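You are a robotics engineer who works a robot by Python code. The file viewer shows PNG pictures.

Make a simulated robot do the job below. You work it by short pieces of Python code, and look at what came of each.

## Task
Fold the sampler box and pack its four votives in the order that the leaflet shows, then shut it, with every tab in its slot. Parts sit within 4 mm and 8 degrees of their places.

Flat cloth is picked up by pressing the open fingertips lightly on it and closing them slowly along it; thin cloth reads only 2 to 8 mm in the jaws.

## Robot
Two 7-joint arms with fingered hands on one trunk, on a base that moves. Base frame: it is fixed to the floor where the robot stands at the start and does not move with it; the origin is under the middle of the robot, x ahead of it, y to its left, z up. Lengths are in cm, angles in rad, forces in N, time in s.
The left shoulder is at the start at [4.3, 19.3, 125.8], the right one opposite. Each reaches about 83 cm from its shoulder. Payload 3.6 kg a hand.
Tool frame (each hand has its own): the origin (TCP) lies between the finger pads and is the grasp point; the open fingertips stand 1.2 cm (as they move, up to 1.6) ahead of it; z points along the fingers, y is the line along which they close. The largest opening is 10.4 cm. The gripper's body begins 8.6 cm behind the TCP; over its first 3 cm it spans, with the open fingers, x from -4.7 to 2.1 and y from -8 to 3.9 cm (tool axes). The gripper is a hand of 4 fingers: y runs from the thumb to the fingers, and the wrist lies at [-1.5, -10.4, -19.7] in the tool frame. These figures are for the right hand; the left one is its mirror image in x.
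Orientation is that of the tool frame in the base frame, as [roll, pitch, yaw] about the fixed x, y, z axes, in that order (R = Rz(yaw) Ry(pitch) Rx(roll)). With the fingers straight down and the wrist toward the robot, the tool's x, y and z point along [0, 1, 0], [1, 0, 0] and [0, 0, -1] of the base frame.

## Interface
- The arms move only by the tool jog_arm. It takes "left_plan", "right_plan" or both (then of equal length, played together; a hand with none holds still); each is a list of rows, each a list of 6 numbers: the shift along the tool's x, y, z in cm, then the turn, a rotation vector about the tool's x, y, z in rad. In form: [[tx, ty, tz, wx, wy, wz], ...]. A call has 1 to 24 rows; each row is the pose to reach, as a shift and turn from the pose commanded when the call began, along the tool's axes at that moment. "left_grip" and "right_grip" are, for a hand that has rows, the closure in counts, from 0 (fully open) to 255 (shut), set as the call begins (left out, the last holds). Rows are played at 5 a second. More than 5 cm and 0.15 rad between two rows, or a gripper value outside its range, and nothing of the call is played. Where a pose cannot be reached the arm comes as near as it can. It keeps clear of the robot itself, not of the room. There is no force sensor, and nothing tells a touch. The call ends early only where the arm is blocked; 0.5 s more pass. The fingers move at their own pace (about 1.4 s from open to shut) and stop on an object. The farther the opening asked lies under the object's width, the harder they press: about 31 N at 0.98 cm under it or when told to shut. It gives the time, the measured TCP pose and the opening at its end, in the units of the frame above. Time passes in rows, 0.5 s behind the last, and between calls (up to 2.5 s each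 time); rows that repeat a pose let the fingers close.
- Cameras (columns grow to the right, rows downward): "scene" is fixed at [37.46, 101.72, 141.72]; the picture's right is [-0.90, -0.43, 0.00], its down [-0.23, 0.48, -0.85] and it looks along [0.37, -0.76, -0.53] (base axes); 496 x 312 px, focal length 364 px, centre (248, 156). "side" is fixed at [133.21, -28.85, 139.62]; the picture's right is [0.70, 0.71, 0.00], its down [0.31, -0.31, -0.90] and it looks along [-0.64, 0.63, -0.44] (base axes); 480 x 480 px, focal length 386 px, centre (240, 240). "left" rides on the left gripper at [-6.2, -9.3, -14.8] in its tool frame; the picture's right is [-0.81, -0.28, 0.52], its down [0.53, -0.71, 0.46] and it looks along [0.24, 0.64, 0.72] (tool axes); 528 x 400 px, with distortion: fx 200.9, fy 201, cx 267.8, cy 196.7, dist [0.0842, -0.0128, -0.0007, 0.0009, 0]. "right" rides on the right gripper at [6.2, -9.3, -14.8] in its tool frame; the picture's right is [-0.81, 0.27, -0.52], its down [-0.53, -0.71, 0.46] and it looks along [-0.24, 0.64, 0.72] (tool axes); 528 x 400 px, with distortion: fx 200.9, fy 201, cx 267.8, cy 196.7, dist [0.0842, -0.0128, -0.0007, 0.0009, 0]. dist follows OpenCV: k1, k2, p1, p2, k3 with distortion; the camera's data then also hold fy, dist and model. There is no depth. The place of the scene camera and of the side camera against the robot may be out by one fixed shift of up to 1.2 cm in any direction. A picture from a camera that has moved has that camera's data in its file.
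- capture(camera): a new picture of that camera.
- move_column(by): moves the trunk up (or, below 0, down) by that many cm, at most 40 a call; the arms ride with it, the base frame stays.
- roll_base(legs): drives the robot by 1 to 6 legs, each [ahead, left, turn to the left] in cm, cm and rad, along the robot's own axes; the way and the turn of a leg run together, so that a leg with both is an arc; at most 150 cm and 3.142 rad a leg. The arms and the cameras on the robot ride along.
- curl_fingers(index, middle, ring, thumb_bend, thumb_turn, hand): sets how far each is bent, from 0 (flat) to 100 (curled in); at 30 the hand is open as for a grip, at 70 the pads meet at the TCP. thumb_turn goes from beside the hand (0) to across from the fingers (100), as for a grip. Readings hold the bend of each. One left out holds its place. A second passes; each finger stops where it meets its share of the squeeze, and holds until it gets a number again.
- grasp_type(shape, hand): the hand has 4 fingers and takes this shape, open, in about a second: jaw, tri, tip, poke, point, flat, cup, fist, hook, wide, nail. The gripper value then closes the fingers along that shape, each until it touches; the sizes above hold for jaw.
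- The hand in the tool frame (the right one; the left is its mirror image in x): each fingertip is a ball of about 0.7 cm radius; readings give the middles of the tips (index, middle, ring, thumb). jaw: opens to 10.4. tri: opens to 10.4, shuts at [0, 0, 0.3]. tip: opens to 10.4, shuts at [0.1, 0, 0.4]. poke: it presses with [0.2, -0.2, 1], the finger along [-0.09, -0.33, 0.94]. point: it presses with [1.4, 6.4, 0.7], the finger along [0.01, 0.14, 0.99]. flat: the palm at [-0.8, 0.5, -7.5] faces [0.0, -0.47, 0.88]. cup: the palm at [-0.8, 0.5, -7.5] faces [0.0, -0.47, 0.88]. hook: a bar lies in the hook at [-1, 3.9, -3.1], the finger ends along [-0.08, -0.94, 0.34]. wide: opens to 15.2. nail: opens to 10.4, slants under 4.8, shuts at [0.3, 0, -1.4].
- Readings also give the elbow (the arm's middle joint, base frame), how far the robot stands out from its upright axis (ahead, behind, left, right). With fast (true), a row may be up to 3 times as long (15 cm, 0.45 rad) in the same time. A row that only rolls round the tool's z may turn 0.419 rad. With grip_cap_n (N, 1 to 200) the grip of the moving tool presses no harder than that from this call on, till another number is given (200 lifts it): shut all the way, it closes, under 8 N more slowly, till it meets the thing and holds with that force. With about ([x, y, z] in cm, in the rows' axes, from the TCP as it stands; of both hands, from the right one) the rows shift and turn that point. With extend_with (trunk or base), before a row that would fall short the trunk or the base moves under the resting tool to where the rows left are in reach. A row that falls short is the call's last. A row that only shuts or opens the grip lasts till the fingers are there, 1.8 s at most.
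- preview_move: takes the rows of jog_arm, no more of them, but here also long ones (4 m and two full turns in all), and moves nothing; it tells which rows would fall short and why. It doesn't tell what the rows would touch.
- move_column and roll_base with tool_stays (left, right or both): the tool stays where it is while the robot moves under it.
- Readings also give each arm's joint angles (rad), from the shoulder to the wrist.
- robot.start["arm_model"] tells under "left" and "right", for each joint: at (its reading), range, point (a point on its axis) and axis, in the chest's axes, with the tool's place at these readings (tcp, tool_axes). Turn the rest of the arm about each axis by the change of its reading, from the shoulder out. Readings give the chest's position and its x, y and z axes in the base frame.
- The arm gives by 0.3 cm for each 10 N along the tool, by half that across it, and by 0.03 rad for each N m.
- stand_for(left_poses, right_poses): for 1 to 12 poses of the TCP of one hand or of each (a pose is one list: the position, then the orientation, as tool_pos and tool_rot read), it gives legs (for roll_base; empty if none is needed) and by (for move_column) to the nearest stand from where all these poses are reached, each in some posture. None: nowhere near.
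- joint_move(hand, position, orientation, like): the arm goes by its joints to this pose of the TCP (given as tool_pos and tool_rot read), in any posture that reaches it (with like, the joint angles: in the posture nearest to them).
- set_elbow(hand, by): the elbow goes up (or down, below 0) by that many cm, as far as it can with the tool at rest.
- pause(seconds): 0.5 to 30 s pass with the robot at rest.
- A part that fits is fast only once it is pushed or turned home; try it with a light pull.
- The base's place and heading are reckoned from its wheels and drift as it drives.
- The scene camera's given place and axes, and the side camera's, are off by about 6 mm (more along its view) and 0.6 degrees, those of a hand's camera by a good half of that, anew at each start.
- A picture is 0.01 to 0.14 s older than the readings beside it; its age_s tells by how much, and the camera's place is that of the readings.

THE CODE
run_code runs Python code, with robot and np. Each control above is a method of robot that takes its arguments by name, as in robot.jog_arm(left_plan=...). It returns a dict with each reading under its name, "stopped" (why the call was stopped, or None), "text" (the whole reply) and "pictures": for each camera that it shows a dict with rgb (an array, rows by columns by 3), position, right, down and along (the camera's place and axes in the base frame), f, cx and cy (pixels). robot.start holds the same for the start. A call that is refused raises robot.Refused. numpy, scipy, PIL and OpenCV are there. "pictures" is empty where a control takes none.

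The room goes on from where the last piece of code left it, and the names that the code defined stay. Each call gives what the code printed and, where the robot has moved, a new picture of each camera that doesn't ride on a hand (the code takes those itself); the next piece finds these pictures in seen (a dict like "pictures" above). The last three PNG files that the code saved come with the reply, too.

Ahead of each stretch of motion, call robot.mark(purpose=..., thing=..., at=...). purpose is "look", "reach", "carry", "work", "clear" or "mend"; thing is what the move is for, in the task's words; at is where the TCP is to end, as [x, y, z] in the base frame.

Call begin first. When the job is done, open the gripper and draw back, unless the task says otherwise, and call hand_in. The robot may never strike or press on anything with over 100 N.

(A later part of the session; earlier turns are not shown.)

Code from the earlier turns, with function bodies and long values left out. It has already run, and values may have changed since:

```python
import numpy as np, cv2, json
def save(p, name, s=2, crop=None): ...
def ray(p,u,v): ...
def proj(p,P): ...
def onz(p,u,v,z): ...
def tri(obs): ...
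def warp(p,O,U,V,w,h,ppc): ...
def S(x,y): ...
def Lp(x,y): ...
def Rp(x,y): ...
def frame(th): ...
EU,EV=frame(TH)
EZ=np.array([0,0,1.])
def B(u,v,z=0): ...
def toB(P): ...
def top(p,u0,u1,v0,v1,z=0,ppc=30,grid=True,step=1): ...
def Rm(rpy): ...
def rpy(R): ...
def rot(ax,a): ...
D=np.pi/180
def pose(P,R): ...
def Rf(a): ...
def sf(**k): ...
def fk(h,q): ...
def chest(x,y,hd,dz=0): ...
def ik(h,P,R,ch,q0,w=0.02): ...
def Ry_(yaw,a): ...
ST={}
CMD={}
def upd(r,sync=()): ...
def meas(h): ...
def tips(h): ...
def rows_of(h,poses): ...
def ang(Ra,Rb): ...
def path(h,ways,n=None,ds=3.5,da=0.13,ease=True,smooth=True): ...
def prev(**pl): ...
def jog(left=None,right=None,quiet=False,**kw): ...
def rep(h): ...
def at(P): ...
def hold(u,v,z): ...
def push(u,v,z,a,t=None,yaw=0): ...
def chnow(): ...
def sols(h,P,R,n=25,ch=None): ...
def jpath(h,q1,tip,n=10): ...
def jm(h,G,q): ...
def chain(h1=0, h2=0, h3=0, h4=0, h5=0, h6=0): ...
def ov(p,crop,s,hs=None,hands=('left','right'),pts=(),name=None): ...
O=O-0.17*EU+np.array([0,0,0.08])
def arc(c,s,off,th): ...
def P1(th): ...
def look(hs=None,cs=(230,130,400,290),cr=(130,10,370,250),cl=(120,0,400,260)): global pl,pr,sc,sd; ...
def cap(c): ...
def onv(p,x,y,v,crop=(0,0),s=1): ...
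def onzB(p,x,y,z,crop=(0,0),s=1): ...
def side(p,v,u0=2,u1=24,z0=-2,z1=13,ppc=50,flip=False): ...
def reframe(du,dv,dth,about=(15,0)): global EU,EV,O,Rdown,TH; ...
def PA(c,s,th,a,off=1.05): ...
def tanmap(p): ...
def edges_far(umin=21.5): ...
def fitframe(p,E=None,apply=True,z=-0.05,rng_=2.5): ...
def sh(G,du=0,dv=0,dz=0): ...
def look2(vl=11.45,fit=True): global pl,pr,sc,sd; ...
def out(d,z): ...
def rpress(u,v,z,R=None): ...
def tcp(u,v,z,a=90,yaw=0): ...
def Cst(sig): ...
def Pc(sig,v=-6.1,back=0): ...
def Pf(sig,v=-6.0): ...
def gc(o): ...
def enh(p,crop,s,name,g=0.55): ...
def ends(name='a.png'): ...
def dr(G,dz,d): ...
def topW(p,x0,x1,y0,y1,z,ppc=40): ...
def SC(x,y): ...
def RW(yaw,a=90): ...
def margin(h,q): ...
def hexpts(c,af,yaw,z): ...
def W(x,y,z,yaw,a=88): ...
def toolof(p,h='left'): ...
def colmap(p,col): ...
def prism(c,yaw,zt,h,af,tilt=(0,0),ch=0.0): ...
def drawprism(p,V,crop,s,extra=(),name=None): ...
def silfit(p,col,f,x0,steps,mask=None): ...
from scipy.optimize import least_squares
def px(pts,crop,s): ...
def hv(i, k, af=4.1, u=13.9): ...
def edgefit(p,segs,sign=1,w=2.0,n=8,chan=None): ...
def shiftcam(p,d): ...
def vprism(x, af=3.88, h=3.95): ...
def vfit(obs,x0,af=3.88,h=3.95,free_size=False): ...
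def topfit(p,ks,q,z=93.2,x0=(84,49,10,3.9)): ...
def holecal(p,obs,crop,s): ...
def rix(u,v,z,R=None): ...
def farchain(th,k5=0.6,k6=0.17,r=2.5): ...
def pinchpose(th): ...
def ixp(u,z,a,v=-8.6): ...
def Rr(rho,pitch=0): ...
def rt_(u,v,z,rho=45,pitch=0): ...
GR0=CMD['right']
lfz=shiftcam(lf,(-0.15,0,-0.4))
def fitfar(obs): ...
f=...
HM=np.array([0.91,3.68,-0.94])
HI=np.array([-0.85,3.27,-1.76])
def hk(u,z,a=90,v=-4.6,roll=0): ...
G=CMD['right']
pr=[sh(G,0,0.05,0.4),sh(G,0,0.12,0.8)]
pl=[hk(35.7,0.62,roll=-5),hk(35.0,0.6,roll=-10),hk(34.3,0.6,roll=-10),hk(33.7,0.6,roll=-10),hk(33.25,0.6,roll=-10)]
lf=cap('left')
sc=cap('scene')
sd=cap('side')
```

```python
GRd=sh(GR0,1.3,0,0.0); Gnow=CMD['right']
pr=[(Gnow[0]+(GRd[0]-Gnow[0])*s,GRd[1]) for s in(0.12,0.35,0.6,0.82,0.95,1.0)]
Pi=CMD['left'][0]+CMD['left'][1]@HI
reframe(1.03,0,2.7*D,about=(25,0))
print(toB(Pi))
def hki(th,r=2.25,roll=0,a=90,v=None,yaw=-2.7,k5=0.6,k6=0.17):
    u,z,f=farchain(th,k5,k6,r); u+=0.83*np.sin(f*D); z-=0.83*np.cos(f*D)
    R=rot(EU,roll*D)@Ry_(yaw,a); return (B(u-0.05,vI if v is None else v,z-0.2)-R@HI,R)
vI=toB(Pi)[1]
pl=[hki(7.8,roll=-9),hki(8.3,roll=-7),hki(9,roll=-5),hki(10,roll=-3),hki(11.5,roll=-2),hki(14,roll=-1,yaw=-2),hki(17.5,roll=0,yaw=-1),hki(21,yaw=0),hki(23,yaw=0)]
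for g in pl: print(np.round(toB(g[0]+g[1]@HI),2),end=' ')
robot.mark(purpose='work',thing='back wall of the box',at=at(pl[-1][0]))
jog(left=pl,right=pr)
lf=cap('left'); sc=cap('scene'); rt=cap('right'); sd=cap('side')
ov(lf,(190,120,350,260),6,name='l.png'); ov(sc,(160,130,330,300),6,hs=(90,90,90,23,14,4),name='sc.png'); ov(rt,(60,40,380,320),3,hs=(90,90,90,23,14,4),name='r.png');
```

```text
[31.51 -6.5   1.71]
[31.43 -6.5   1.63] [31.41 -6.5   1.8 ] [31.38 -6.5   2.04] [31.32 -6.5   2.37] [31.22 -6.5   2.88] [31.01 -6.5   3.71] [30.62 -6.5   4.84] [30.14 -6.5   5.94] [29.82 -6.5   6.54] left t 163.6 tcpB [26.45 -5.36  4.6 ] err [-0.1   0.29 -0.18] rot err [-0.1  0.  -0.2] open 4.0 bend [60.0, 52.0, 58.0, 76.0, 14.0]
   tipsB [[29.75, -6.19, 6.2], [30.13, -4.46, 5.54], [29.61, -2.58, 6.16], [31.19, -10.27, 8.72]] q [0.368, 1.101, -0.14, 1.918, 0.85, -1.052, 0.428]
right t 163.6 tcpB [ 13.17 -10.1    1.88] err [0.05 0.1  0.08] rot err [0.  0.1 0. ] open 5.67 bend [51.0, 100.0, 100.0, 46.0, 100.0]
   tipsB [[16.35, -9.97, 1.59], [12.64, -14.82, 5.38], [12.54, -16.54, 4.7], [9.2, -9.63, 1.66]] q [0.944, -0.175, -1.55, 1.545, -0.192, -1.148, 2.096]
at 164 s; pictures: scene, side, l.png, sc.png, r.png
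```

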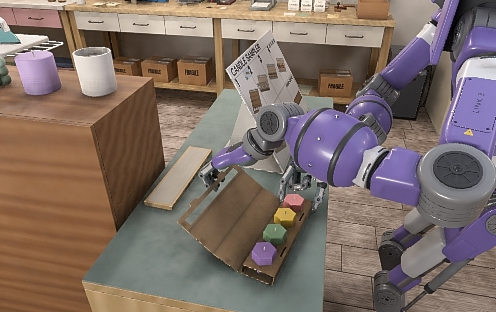

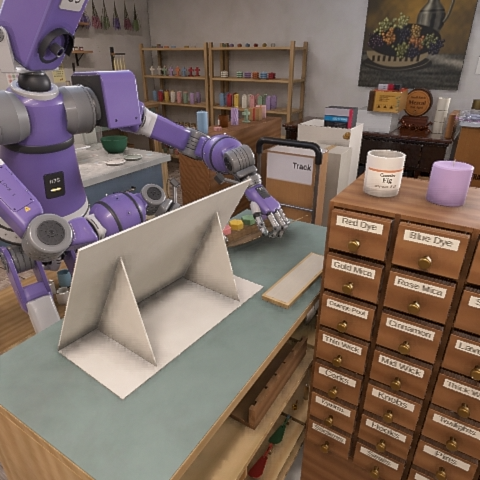

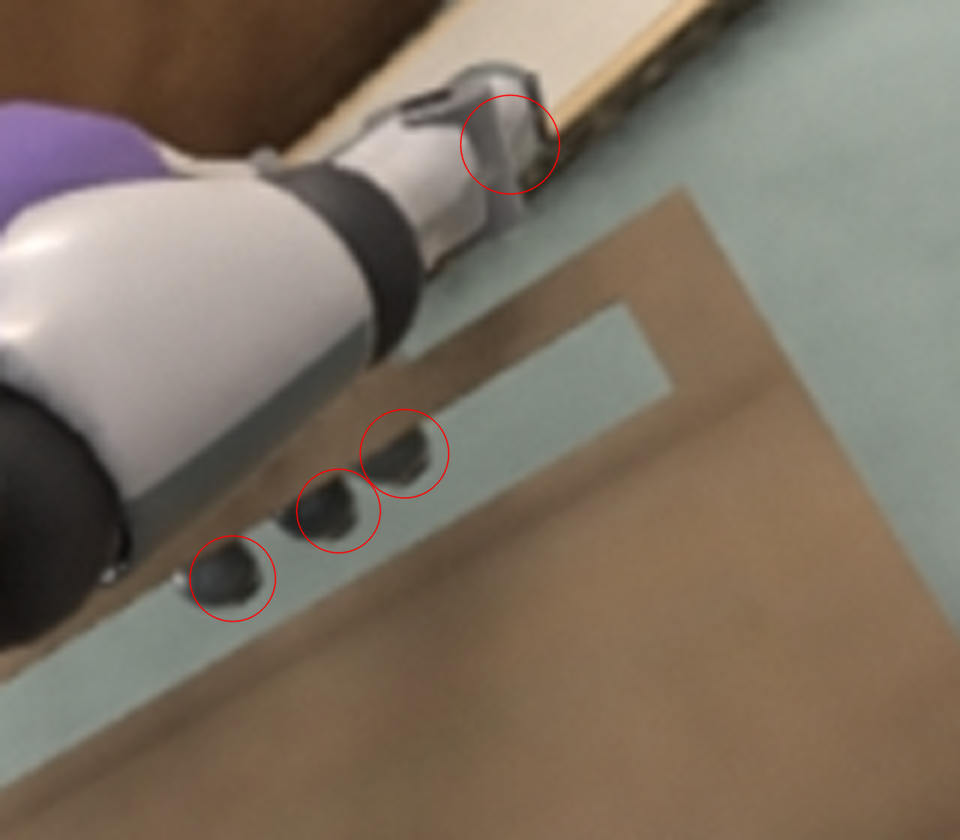

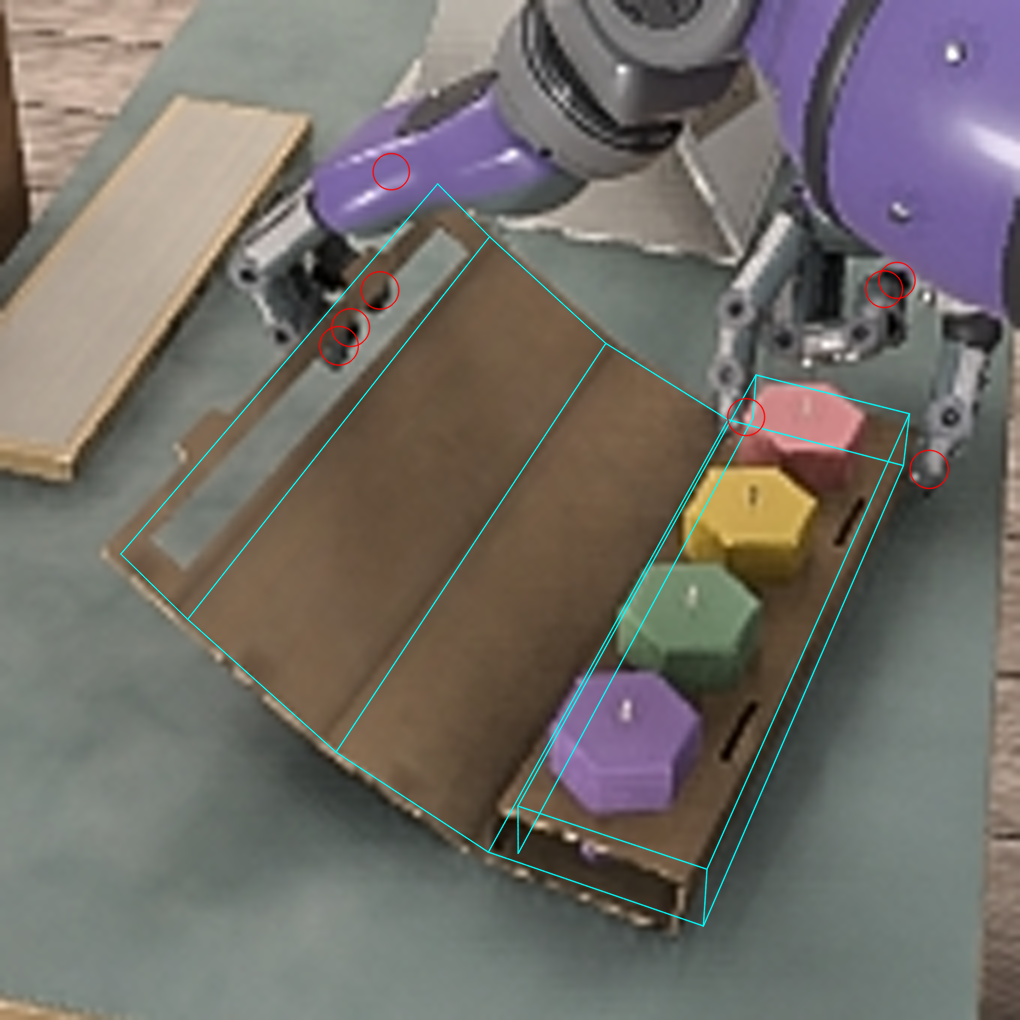

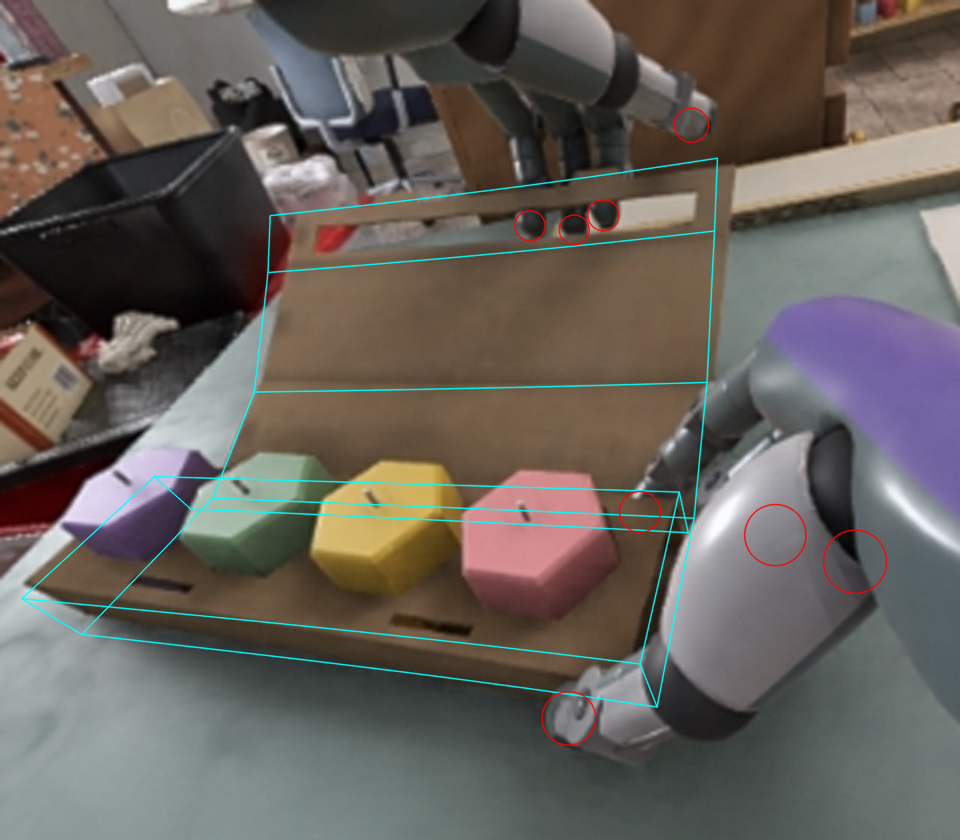

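```python
L4,L5,L6=5.6,6.2,2.9
def mpt(kind,s,v,h):
    # kind: 't' tray point s=(u,z); 4,5,6: distance s along that panel
    if kind=='t': return (s[0],v,s[1])
    p=np.array([17.5,0.]); a=0
    for k,l,hh in((4,L4,h[0]),(5,L5,h[1]),(6,L6,h[2])):
        a+=hh*D; d=np.array([np.cos(a),np.sin(a)])
        if k==kind: p=p+s*d; return (p[0],v,p[1])
        p=p+l*d
def statefit(obs,x0,fix=(),apply=True):
    x0=np.array(x0,float); free=[i for i in range(len(x0)) if i not in fix]
    def pts(x,ms):
        Q=np.array([mpt(*m,x[3:6]) for m in ms])-[13.5,0,0]
        Q=Q@rot(EZ,x[2]*D).T+[13.5+x[0],x[1],0]; return O+Q[:,:1]*EU+Q[:,1:2]*EV+Q[:,2:]*EZ
    def res(y):
        x=x0.copy(); x[free]=y
        return np.concatenate([(proj(p,pts(x,[o[0] for o in oo]))-px([o[1] for o in oo],crop,s)).ravel() for p,crop,s,oo in obs])
    r=least_squares(res,x0[free]); x=x0.copy(); x[free]=r.x; print(np.round(x,2),np.round(r.fun,1))
    if apply: reframe(x[0],x[1],x[2]*D,about=(13.5,0))
    return x
x=statefit([(sc,(160,130),6,[(('t',(10.28,2.47),11.45),(683,878)),(('t',(16.5,2.47),11.45),(503,810)),(('t',(11.0,2.47),5.4),(740,732)),(('t',(11.0,2.47),-5.4),(850,522)),
   ((5,0,11.45),(322,745)),((6,2.9,11.45),(103,552)),((5,0,-11.45),(600,345)),((6,0.35,9.9),(183,570)),((6,2.05,9.9),(150,538)),((6,2.05,-9.9),(440,227))])],[0,0,0,23,12,3])
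ov(sc,(160,130,330,300),6,hs=(90,90,90,*x[3:6]),name='sc.png'); ov(rt,(60,40,380,320),3,hs=(90,90,90,*x[3:6]),name='r.png'); rep('left'); rep('right')
```

```text
[ 0.18  0.44 -1.96 23.59 11.25  2.82] [ 1.   0.2 -1.2 -0.3 -0.2 -0.5 -0.5 -0.5 -0.6  0.5 -0.2 -0.2  1.6  0.
  0.9  1.  -0.1  0.1 -0.6 -0.7]
left t 163.6 tcpB [26.46 -5.36  4.6 ] err [-0.11  0.29 -0.18] rot err [-0.1  0.  -0.2] open 4.0 bend [60.0, 52.0, 58.0, 76.0, 14.0]
   tipsB [[29.78, -6.08, 6.2], [30.11, -4.33, 5.54], [29.52, -2.47, 6.16], [31.37, -10.11, 8.72]] q [0.368, 1.101, -0.14, 1.918, 0.85, -1.052, 0.428]
right t 163.6 tcpB [ 13.36 -10.54   1.88] err [0.04 0.11 0.08] rot err [0.  0.1 0. ] open 5.67 bend [51.0, 100.0, 100.0, 46.0, 100.0]
   tipsB [[16.53, -10.31, 1.59], [12.99, -15.28, 5.38], [12.95, -17.0, 4.7], [9.37, -10.21, 1.66]] q [0.944, -0.175, -1.55, 1.545, -0.192, -1.148, 2.096]
at 164 s; pictures: sc.png, r.png
```

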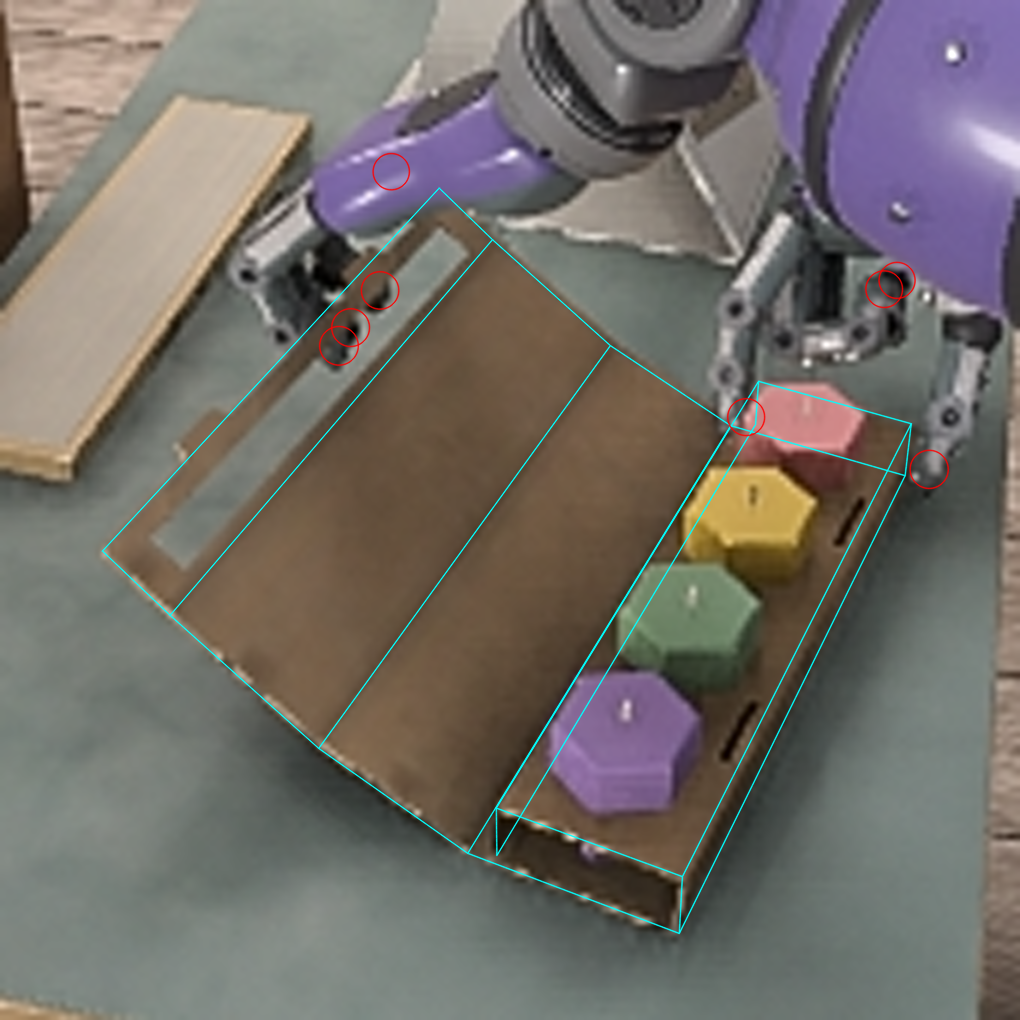

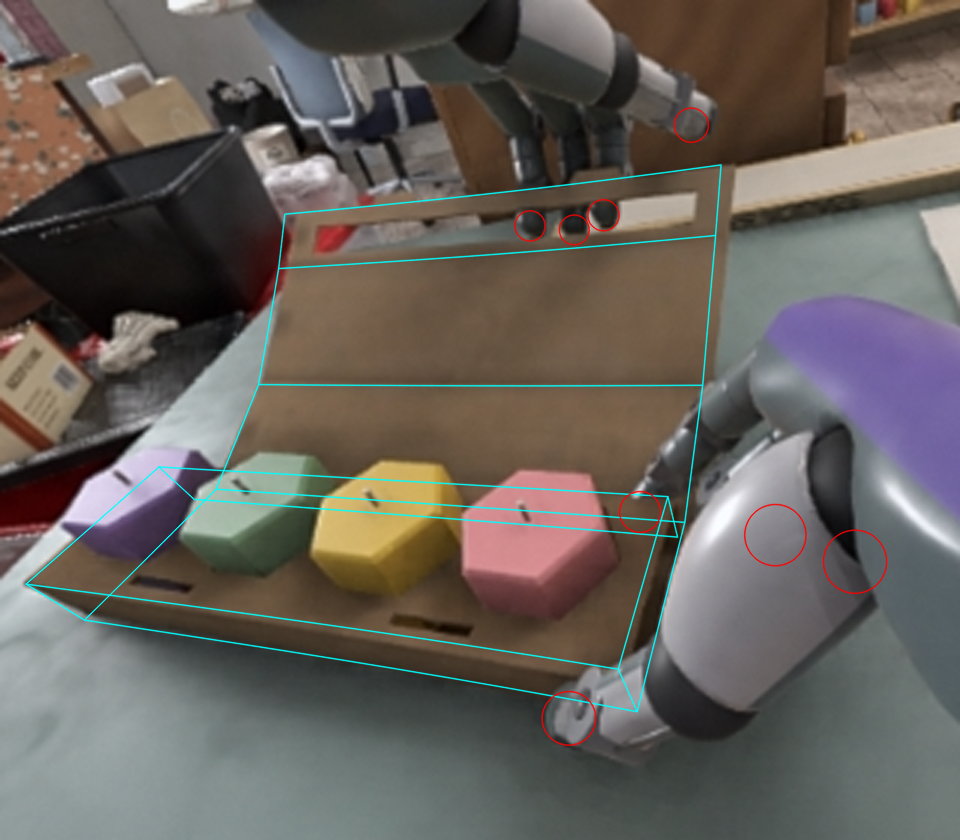

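```python
vI=-6.3
def hki(th,r=2.45,a=90,k5=0.5,k6=0.12):
    u,z,f=farchain(th,k5,k6,r); u+=0.83*np.sin(f*D); z-=0.83*np.cos(f*D)
    R=Ry_(0,a); return (B(u,vI,z+0.1)-R@HI,R)
pl=[hki(26,2.25),hki(30.5,2.3),hki(35.5,2.4),hki(40.5,2.45),hki(44,2.45)]
for g in pl: print(np.round(toB(g[0]+g[1]@HI),2),end=' ')
robot.mark(purpose='work',thing='back wall of the box',at=at(pl[-1][0]))
jog(left=pl)
lf=cap('left'); sc=cap('scene'); rt=cap('right'); sd=cap('side')
ov(lf,(190,120,350,260),6,name='l.png'); ov(sc,(160,130,330,300),6,hs=(90,90,90,44,22,5),name='sc.png'); ov(rt,(60,20,380,320),3,hs=(90,90,90,44,22,5),name='r.png');
```

```text
[29.58 -6.3   7.35] [28.78 -6.3   8.59] [27.76 -6.3   9.9 ] [26.56 -6.3  11.03] [25.62 -6.3  11.71] left t 165.0 tcpB [22.15 -5.21 10.39] err [-0.2   0.24  0.44] rot err [ 0.2  0.  -0.1] open 4.0 bend [59.0, 52.0, 58.0, 76.0, 14.0]
   tipsB [[25.45, -6.05, 11.98], [25.83, -4.32, 11.33], [25.33, -2.45, 12.04], [26.9, -10.14, 14.49]] q [0.01, 1.25, 0.25, 2.114, 0.995, -1.075, 0.459]
at 165 s; pictures: scene, side, l.png, sc.png, r.png
```

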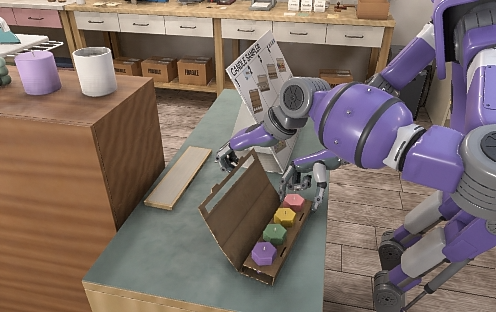

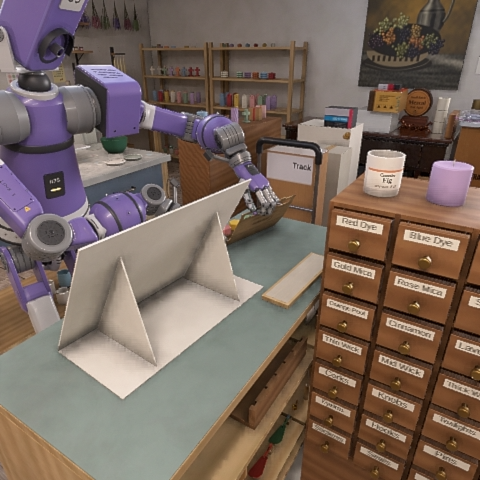

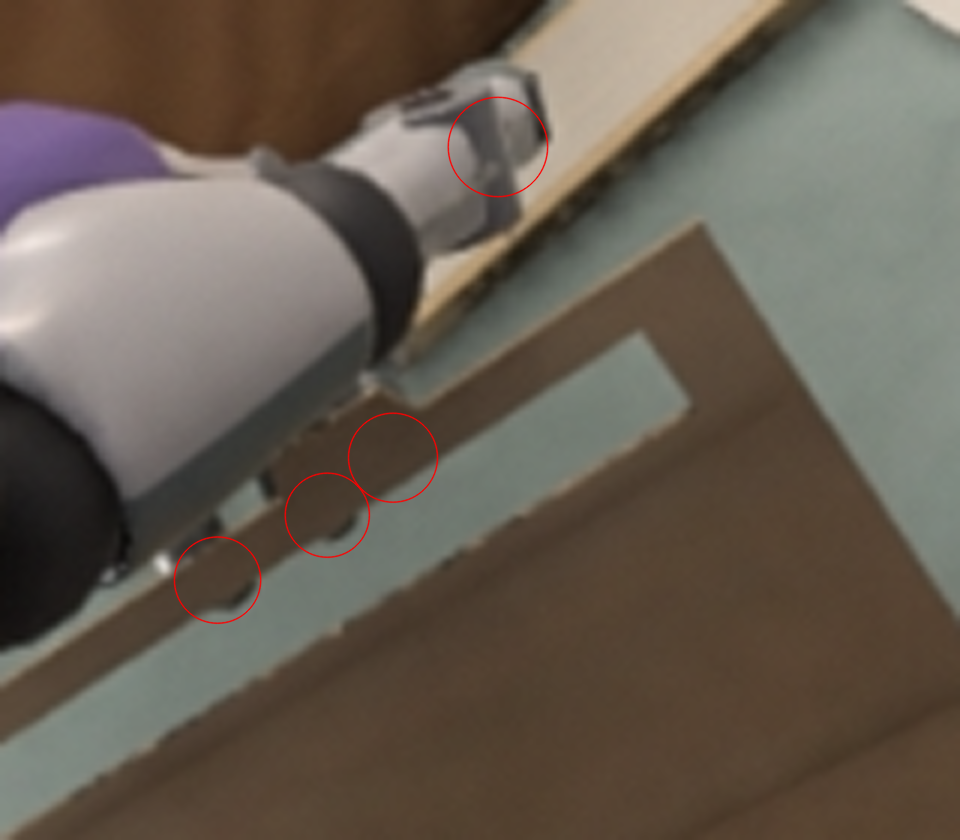

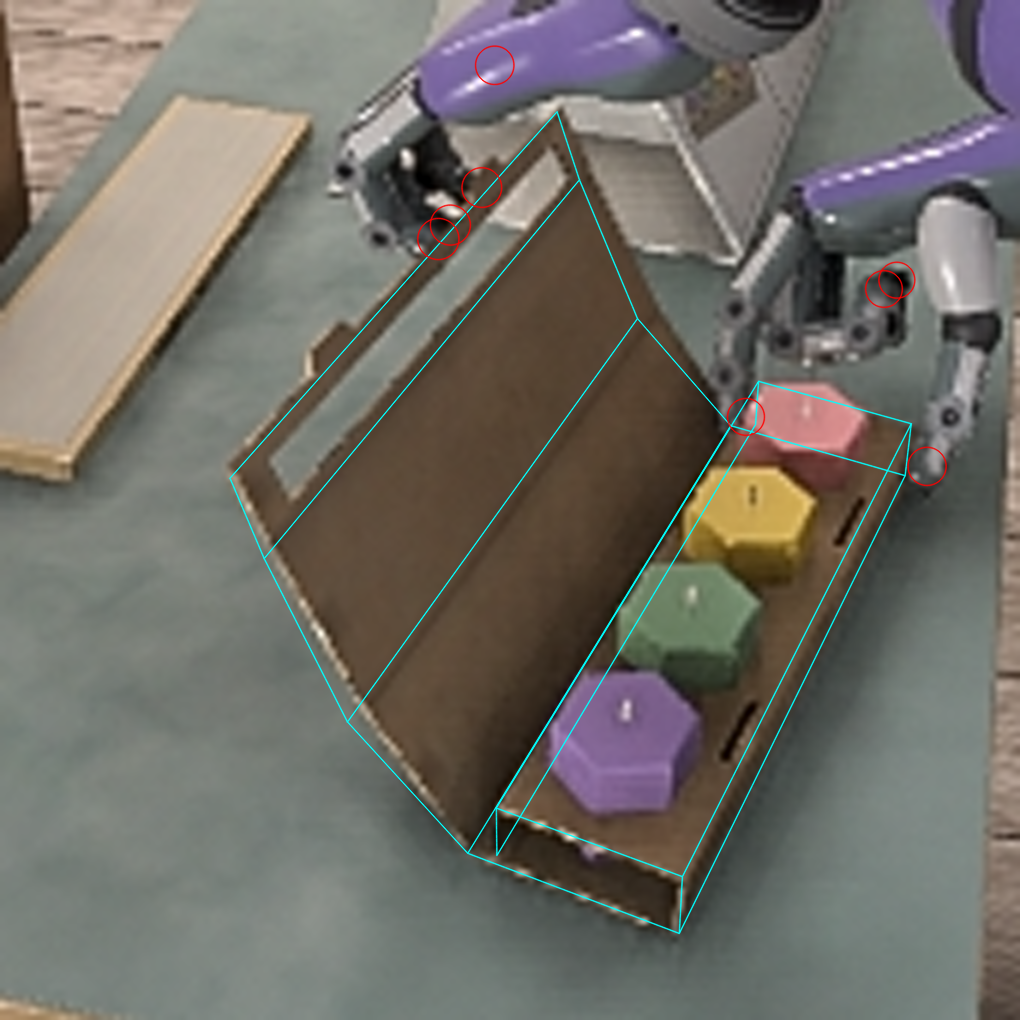

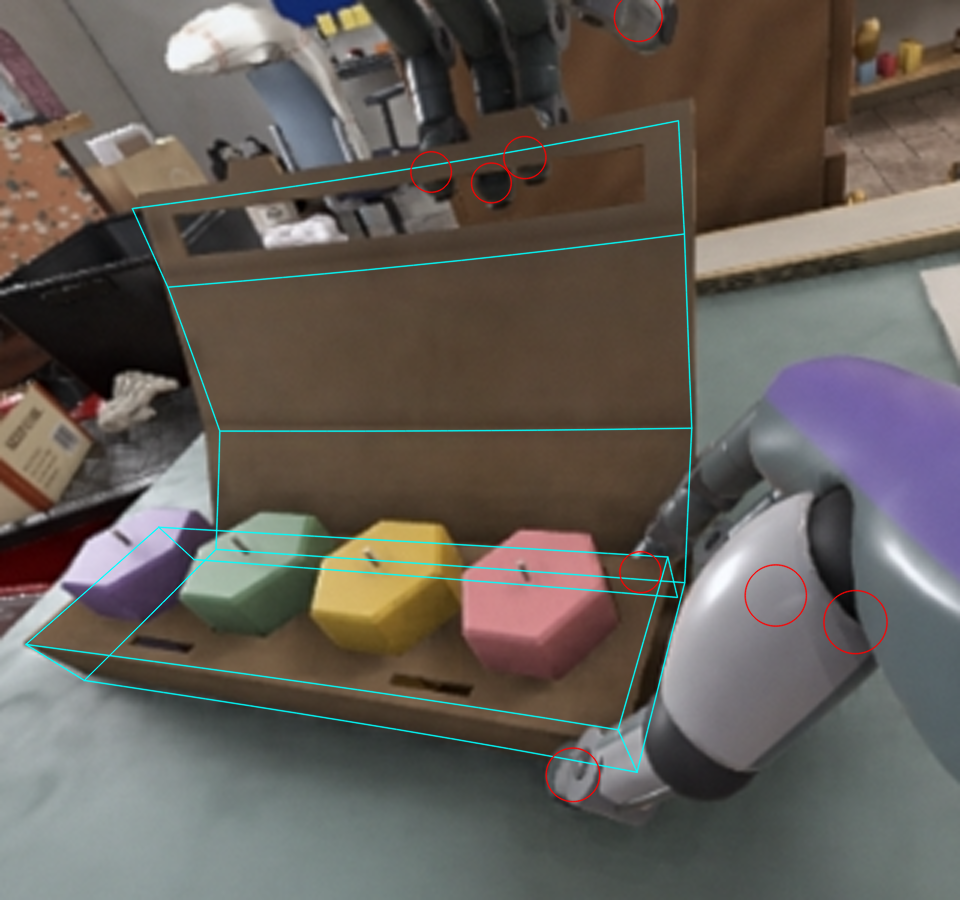

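```python
def about4(G,deg,pt):
    P=toB(G[0]+G[1]@pt); c,s=np.cos(deg*D),np.sin(deg*D); d=np.array([P[0]-17.5,P[2]])
    return sh(G,c*d[0]-s*d[1]-d[0],0,s*d[0]+c*d[1]-d[1])
G=CMD['left']
pl=[sh(about4(G,3,HI),0,0,-0.05),sh(about4(G,6.5,HI),0,0,-0.15),sh(about4(G,9.5,HI),0,0,-0.25)]
robot.mark(purpose='work',thing='back wall of the box',at=at(pl[-1][0]))
jog(left=pl,quiet=True)
r=upd(robot.grasp_type(shape='jaw',hand='left')); rep('left'); rep('right')
print(ST['left_fingertips'])
lf=cap('left'); sc=cap('scene'); rt=cap('right'); sd=cap('side')
ov(lf,(150,100,400,330),4,name='l.png'); ov(sc,(160,110,340,300),5,hs=(90,90,90,50,12,3),name='sc.png'); ov(rt,(60,0,380,320),3,hs=(90,90,90,50,12,3),name='r.png');
```

```text
left t 166.9 tcpB [20.28 -5.34 10.97] err [-0.03  0.11  0.09] rot err [0.1 0.  0.1] open 9.8 bend [31.0, 30.0, 32.0, 32.0, 91.0]
   tipsB [[25.97, -5.92, 10.67], [26.23, -4.22, 10.57], [26.0, -2.6, 10.93], [14.91, -5.78, 10.68]] q [-0.105, 1.18, 0.415, 2.18, 1.002, -1.143, 0.422]
right t 166.9 tcpB [ 13.33 -10.54   1.88] err [0.01 0.11 0.08] rot err [0.  0.1 0. ] open 5.66 bend [51.0, 100.0, 100.0, 46.0, 100.0]
   tipsB [[16.5, -10.31, 1.59], [12.96, -15.28, 5.38], [12.92, -17.0, 4.7], [9.37, -10.27, 1.65]] q [0.944, -0.176, -1.552, 1.545, -0.192, -1.15, 2.096]
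[[-0.6, 5.69, 0.3], [1.1, 5.95, 0.4], [2.72, 5.73, 0.04], [-0.43, -5.37, 0.29]]
at 167 s; pictures: scene, side, l.png, sc.png, r.png
```

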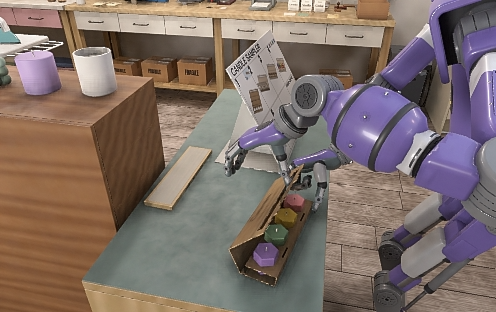

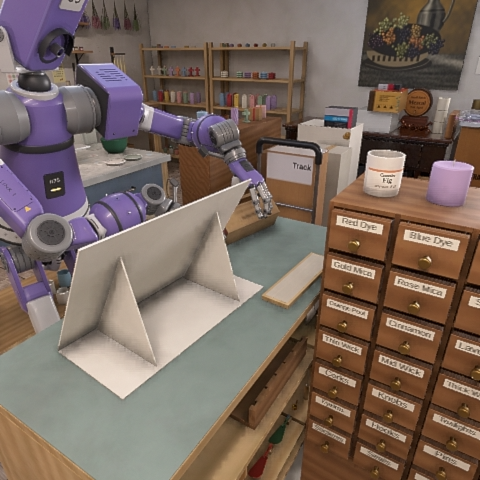

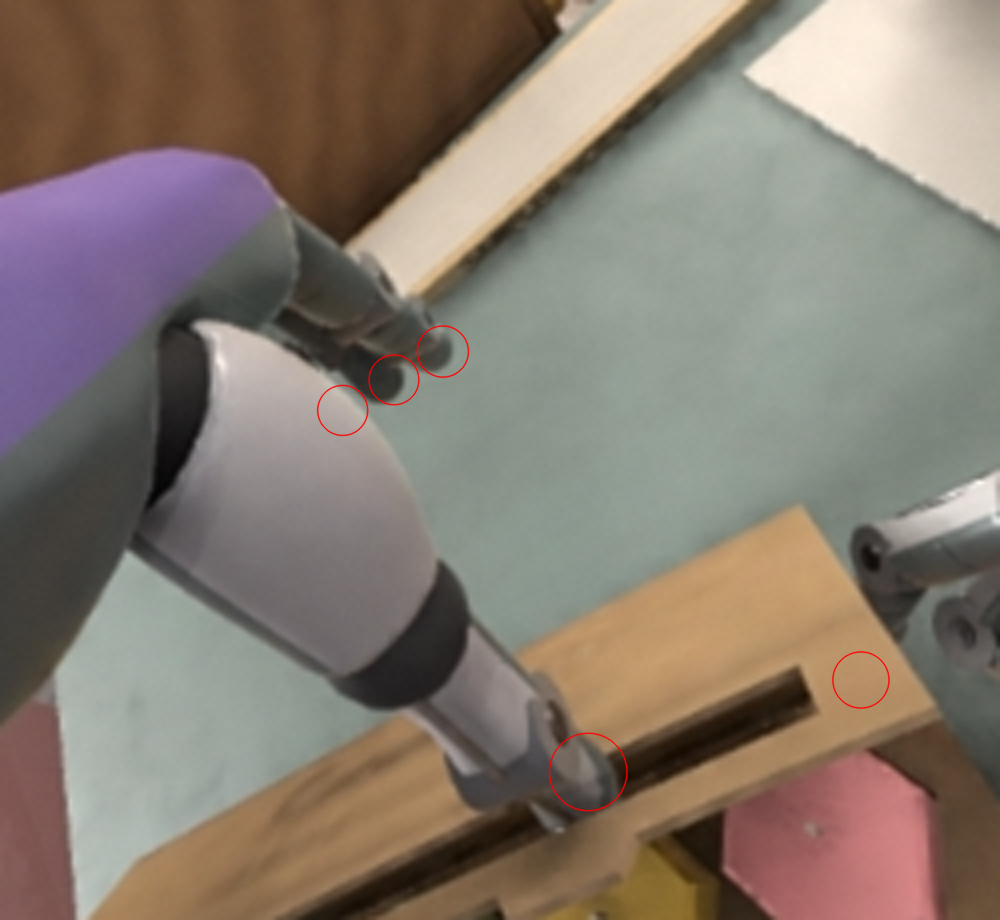

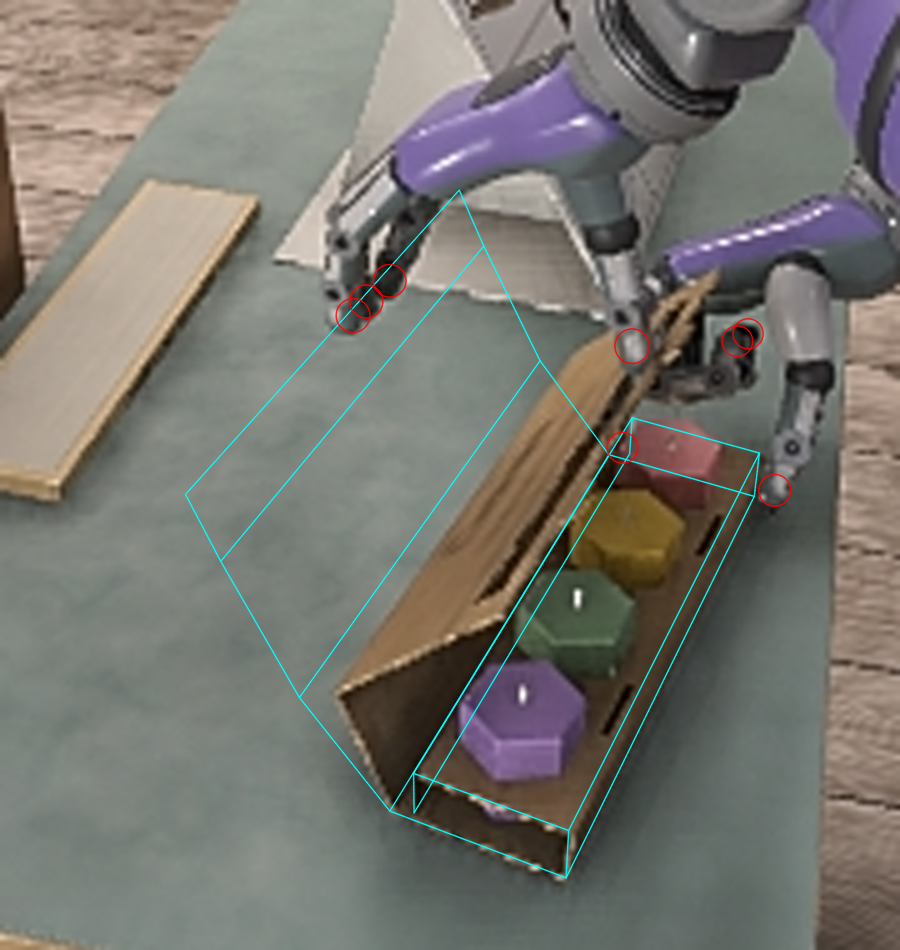

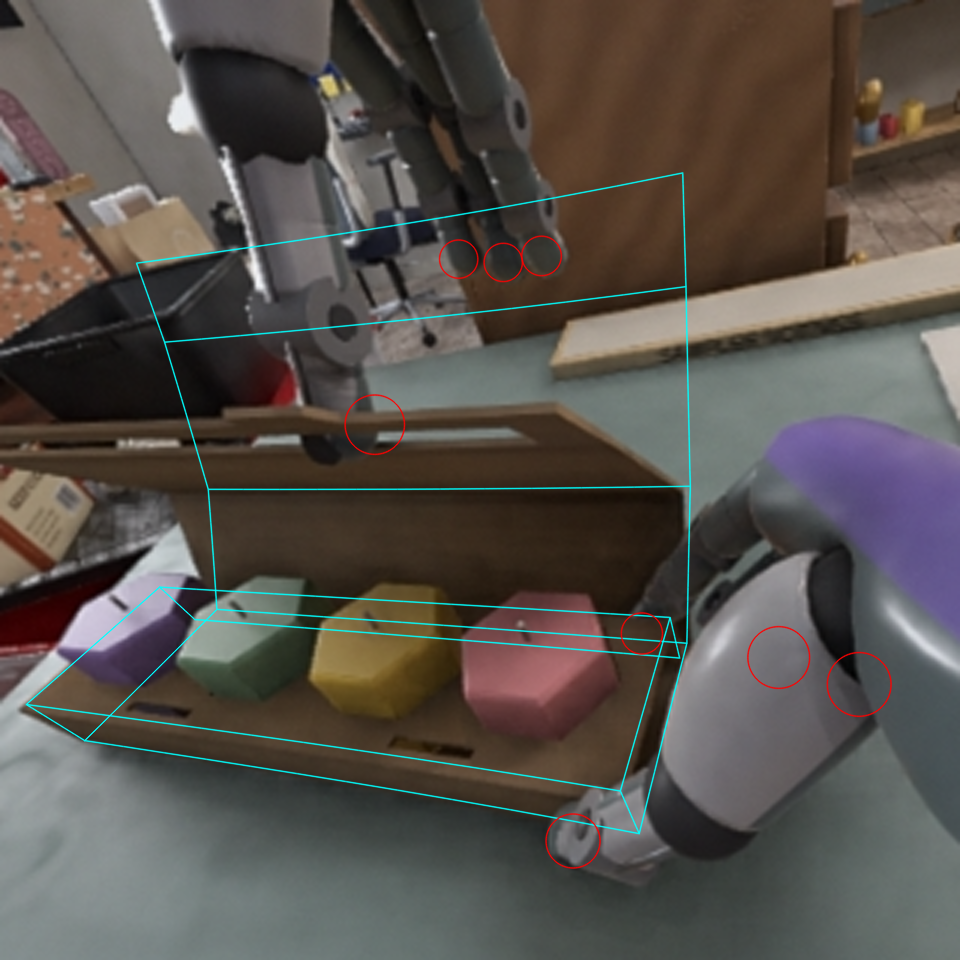

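```python
lf=cap('left'); sc=cap('scene'); rt=cap('right'); sd=cap('side')
enh(lf,(150,180,430,400),4,'l.png',0.9); enh(sc,(215,140,335,295),7,'sc.png',0.8); enh(rt,(40,60,340,300),4,'r.png',0.8)
```

```text
at 167 s; pictures: l.png, sc.png, r.png
```

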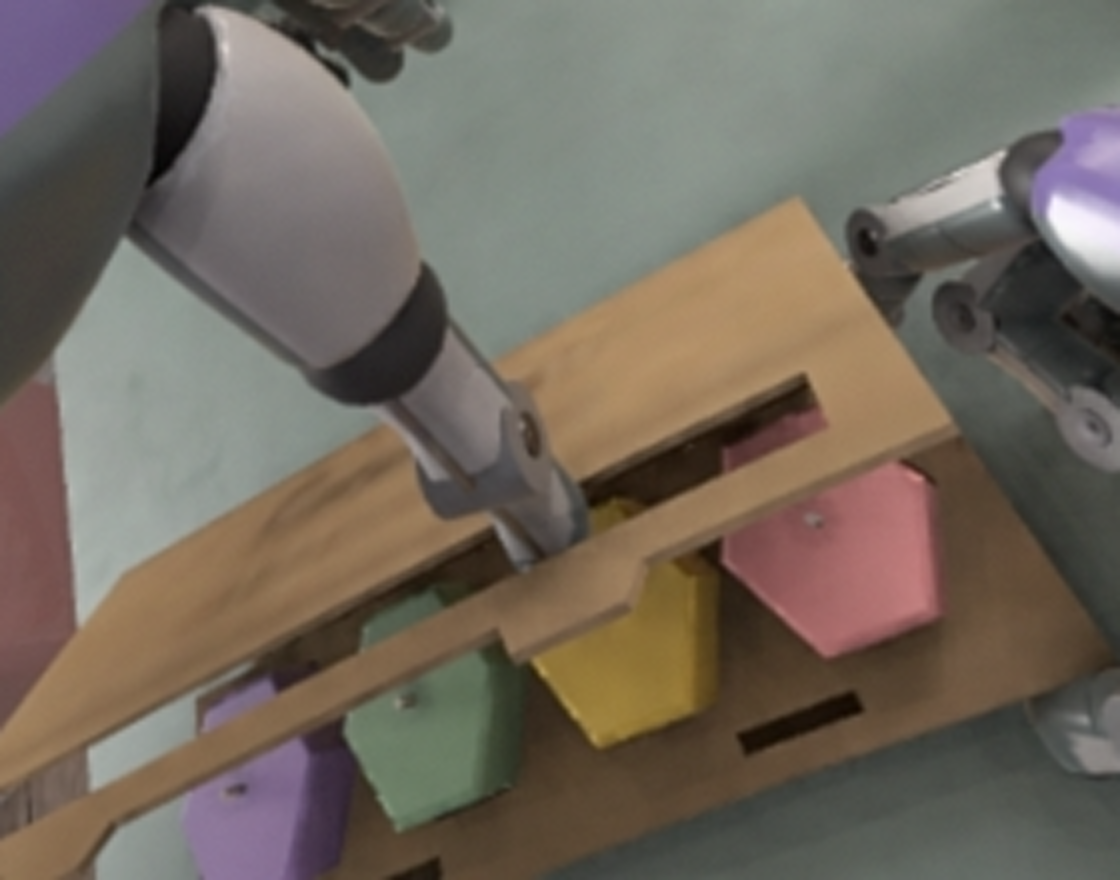

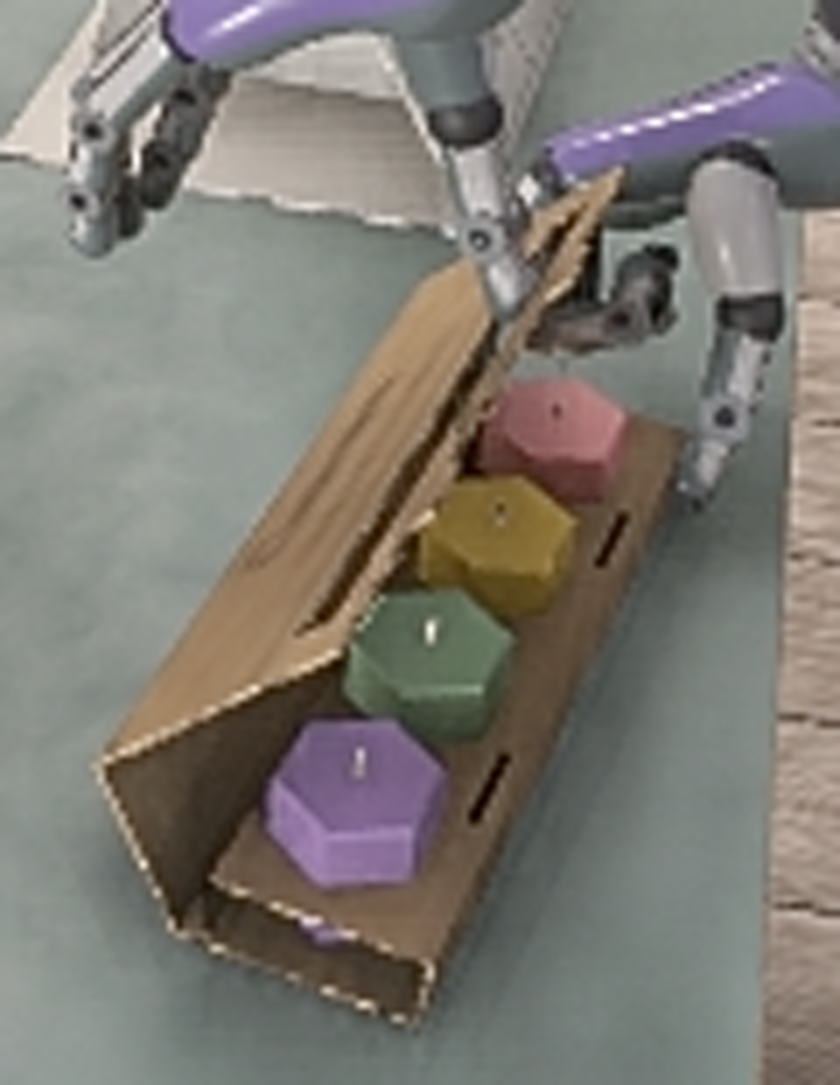

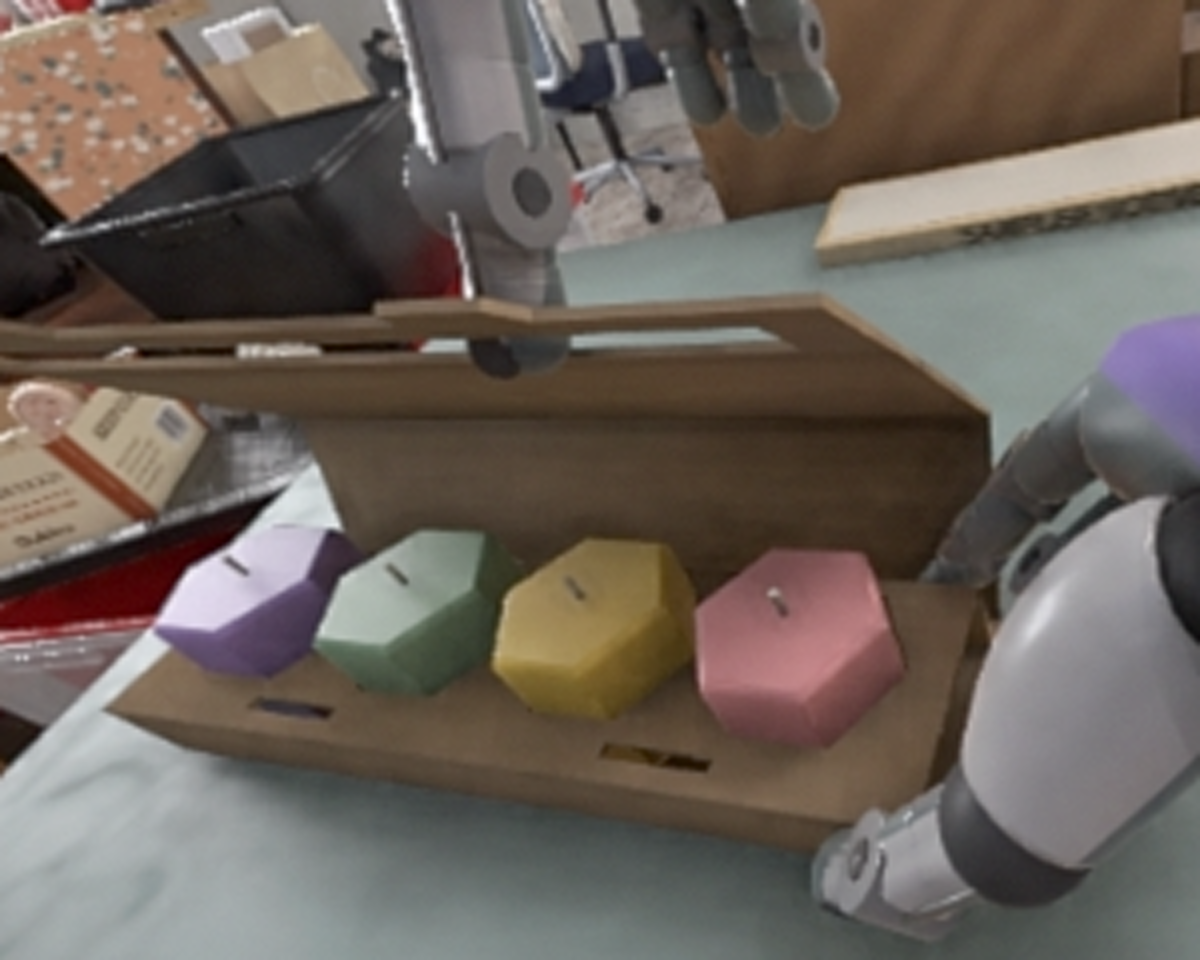

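```python
lfz=shiftcam(lf,(-0.15,0,-0.35))
obs=[(sc,(215,140),7,[(('t',(10.28,2.47),11.45),(432,962)),(('t',(16.5,2.47),11.45),(213,882)),(('t',(11.0,2.47),5.4),(490,790)),(('t',(11.0,2.47),-5.4),(611,540)),
   ((5,0,11.45),(102,767)),((6,2.9,11.45),(342,652)),((5,0,-11.45),(420,288)),((6,2.9,-11.45),(627,168)),((4,0,11.45),(178,932))])]
x=statefit(obs,[0,0,0,70,70,5],apply=False)
obs2=[(lfz,(150,180),4,[((5,0,-11.45),(798,197)),((5,0,11.45),(125,575)),((6,2.9,-11.45),(955,425)),((6,0.35,-9.9),(806,374)),((6,2.05,-9.9),(829,427)),(('t',(11.0,2.47),-5.4),(800,722))])]
x2=statefit(obs2,[0,0,0,70,70,5],apply=False)
x=statefit(obs+obs2,[0,0,0,70,70,5])
print([np.round(mpt(k,s,0,x[3:6]),2) for k,s in((5,0),(6,0),(6,.35),(6,2.05),(6,2.9))])
rep('left'); rep('right')
q=px([(545,520)],(150,180),4)[0]; q2=px([(520,335)],(40,60),4)[0]; X,e=tri([(lfz,*q),(rt,*q2)]); print(toB(X),e)
```

```text
[-0.34  0.03  0.71 69.   65.73  0.  ] [ 0.7  0.1 -0.5 -0.1  0.2 -0.6  0.1 -0.2 -0.1  0.2 -0.3  0.5  0.2 -0.2
  0.2 -0.5 -0.4  0.2]
[-0.51  0.07  0.61 67.87 67.55 -2.12] [ 0.1  0.1  1.3  0.1 -0.5 -0.6 -0.4 -0.3  0.2  1.4  0.5 -0.4]
[-0.46  0.07  0.45 68.48 66.75 -2.23] [ 1.   0.4 -0.3  0.1  0.5 -0.3  0.7  0.1  0.   0.4 -0.4  0.7  0.7  0.1
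  0.6 -0.3 -0.1  0.4  0.4  0.2  1.2 -0.3 -0.5 -0.6 -0.3 -0.3  0.1  1.3
  0.2 -1.1]
[array([19.55,  0.  ,  5.21]), array([15.15,  0.  ,  9.58]), array([14.91,  0.  ,  9.83]), array([13.75,  0.  , 11.08]), array([13.17,  0.  , 11.7 ])]
left t 166.9 tcpB [20.69 -5.46 10.97] err [-0.03  0.11  0.09] rot err [0.1 0.  0.1] open 9.8 bend [31.0, 30.0, 32.0, 32.0, 91.0]
   tipsB [[26.38, -6.09, 10.67], [26.65, -4.4, 10.57], [26.44, -2.78, 10.93], [15.32, -5.86, 10.68]] q [-0.105, 1.18, 0.415, 2.18, 1.002, -1.143, 0.422]
right t 166.9 tcpB [ 13.7  -10.62   1.88] err [0.01 0.11 0.08] rot err [0.  0.1 0. ] open 5.66 bend [51.0, 100.0, 100.0, 46.0, 100.0]
   tipsB [[16.87, -10.41, 1.59], [13.3, -15.35, 5.38], [13.24, -17.07, 4.7], [9.74, -10.31, 1.65]] q [0.944, -0.176, -1.552, 1.545, -0.192, -1.15, 2.096]
[14.47 -5.09 10.98] [0.17, 0.17]
at 167 s; pictures: none, as the robot has not moved
```

```python
G=CMD['left']
pl=[sh(G,0.25,0,0.5),sh(G,0.6,0,1.4),sh(G,1.0,0,2.5),sh(G,1.2,0,3.6),sh(G,1.2,0,4.5)]
prev(left=pl)
robot.mark(purpose='mend',thing='lid of the box',at=at(pl[-1][0]))
jog(left=pl); rep('right')
lf=cap('left'); sc=cap('scene'); rt=cap('right'); sd=cap('side')
enh(lf,(150,150,430,400),4,'l.png',0.9); enh(sc,(195,120,335,295),6,'sc.png',0.8); enh(rt,(40,20,340,300),4,'r.png',0.8)
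```

```text
every row is in reach
left fingertips at the last pose, as now bent (base frame): [[68.6, 44.1, 103.2], [68.8, 45.8, 103.1], [68.9, 47.4, 103.5], [56.7, 45.0, 103.5]]
left t 168.9 tcpB [21.81 -5.48 15.14] err [-0.11  0.09 -0.24] rot err [ 0.1 -0.7  0.3] open 9.87 bend [31.0, 30.0, 30.0, 32.0, 97.0]
   tipsB [[27.51, -6.1, 14.91], [27.77, -4.4, 14.82], [27.83, -2.82, 15.23], [16.42, -5.66, 14.78]] q [-0.035, 1.25, 0.45, 2.182, 1.082, -1.201, 0.449]
right t 168.9 tcpB [ 13.77 -10.6    2.45] err [0.09 0.12 0.65] rot err [ 0.5 -1.3  0.6] open 5.59 bend [51.0, 100.0, 100.0, 46.0, 100.0]
   tipsB [[16.91, -10.11, 2.5], [13.33, -15.36, 5.91], [13.31, -17.08, 5.21], [9.75, -10.47, 1.88]] q [0.949, -0.175, -1.557, 1.553, -0.209, -1.143, 2.094]
at 169 s; pictures: scene, side, l.png, sc.png, r.png
```

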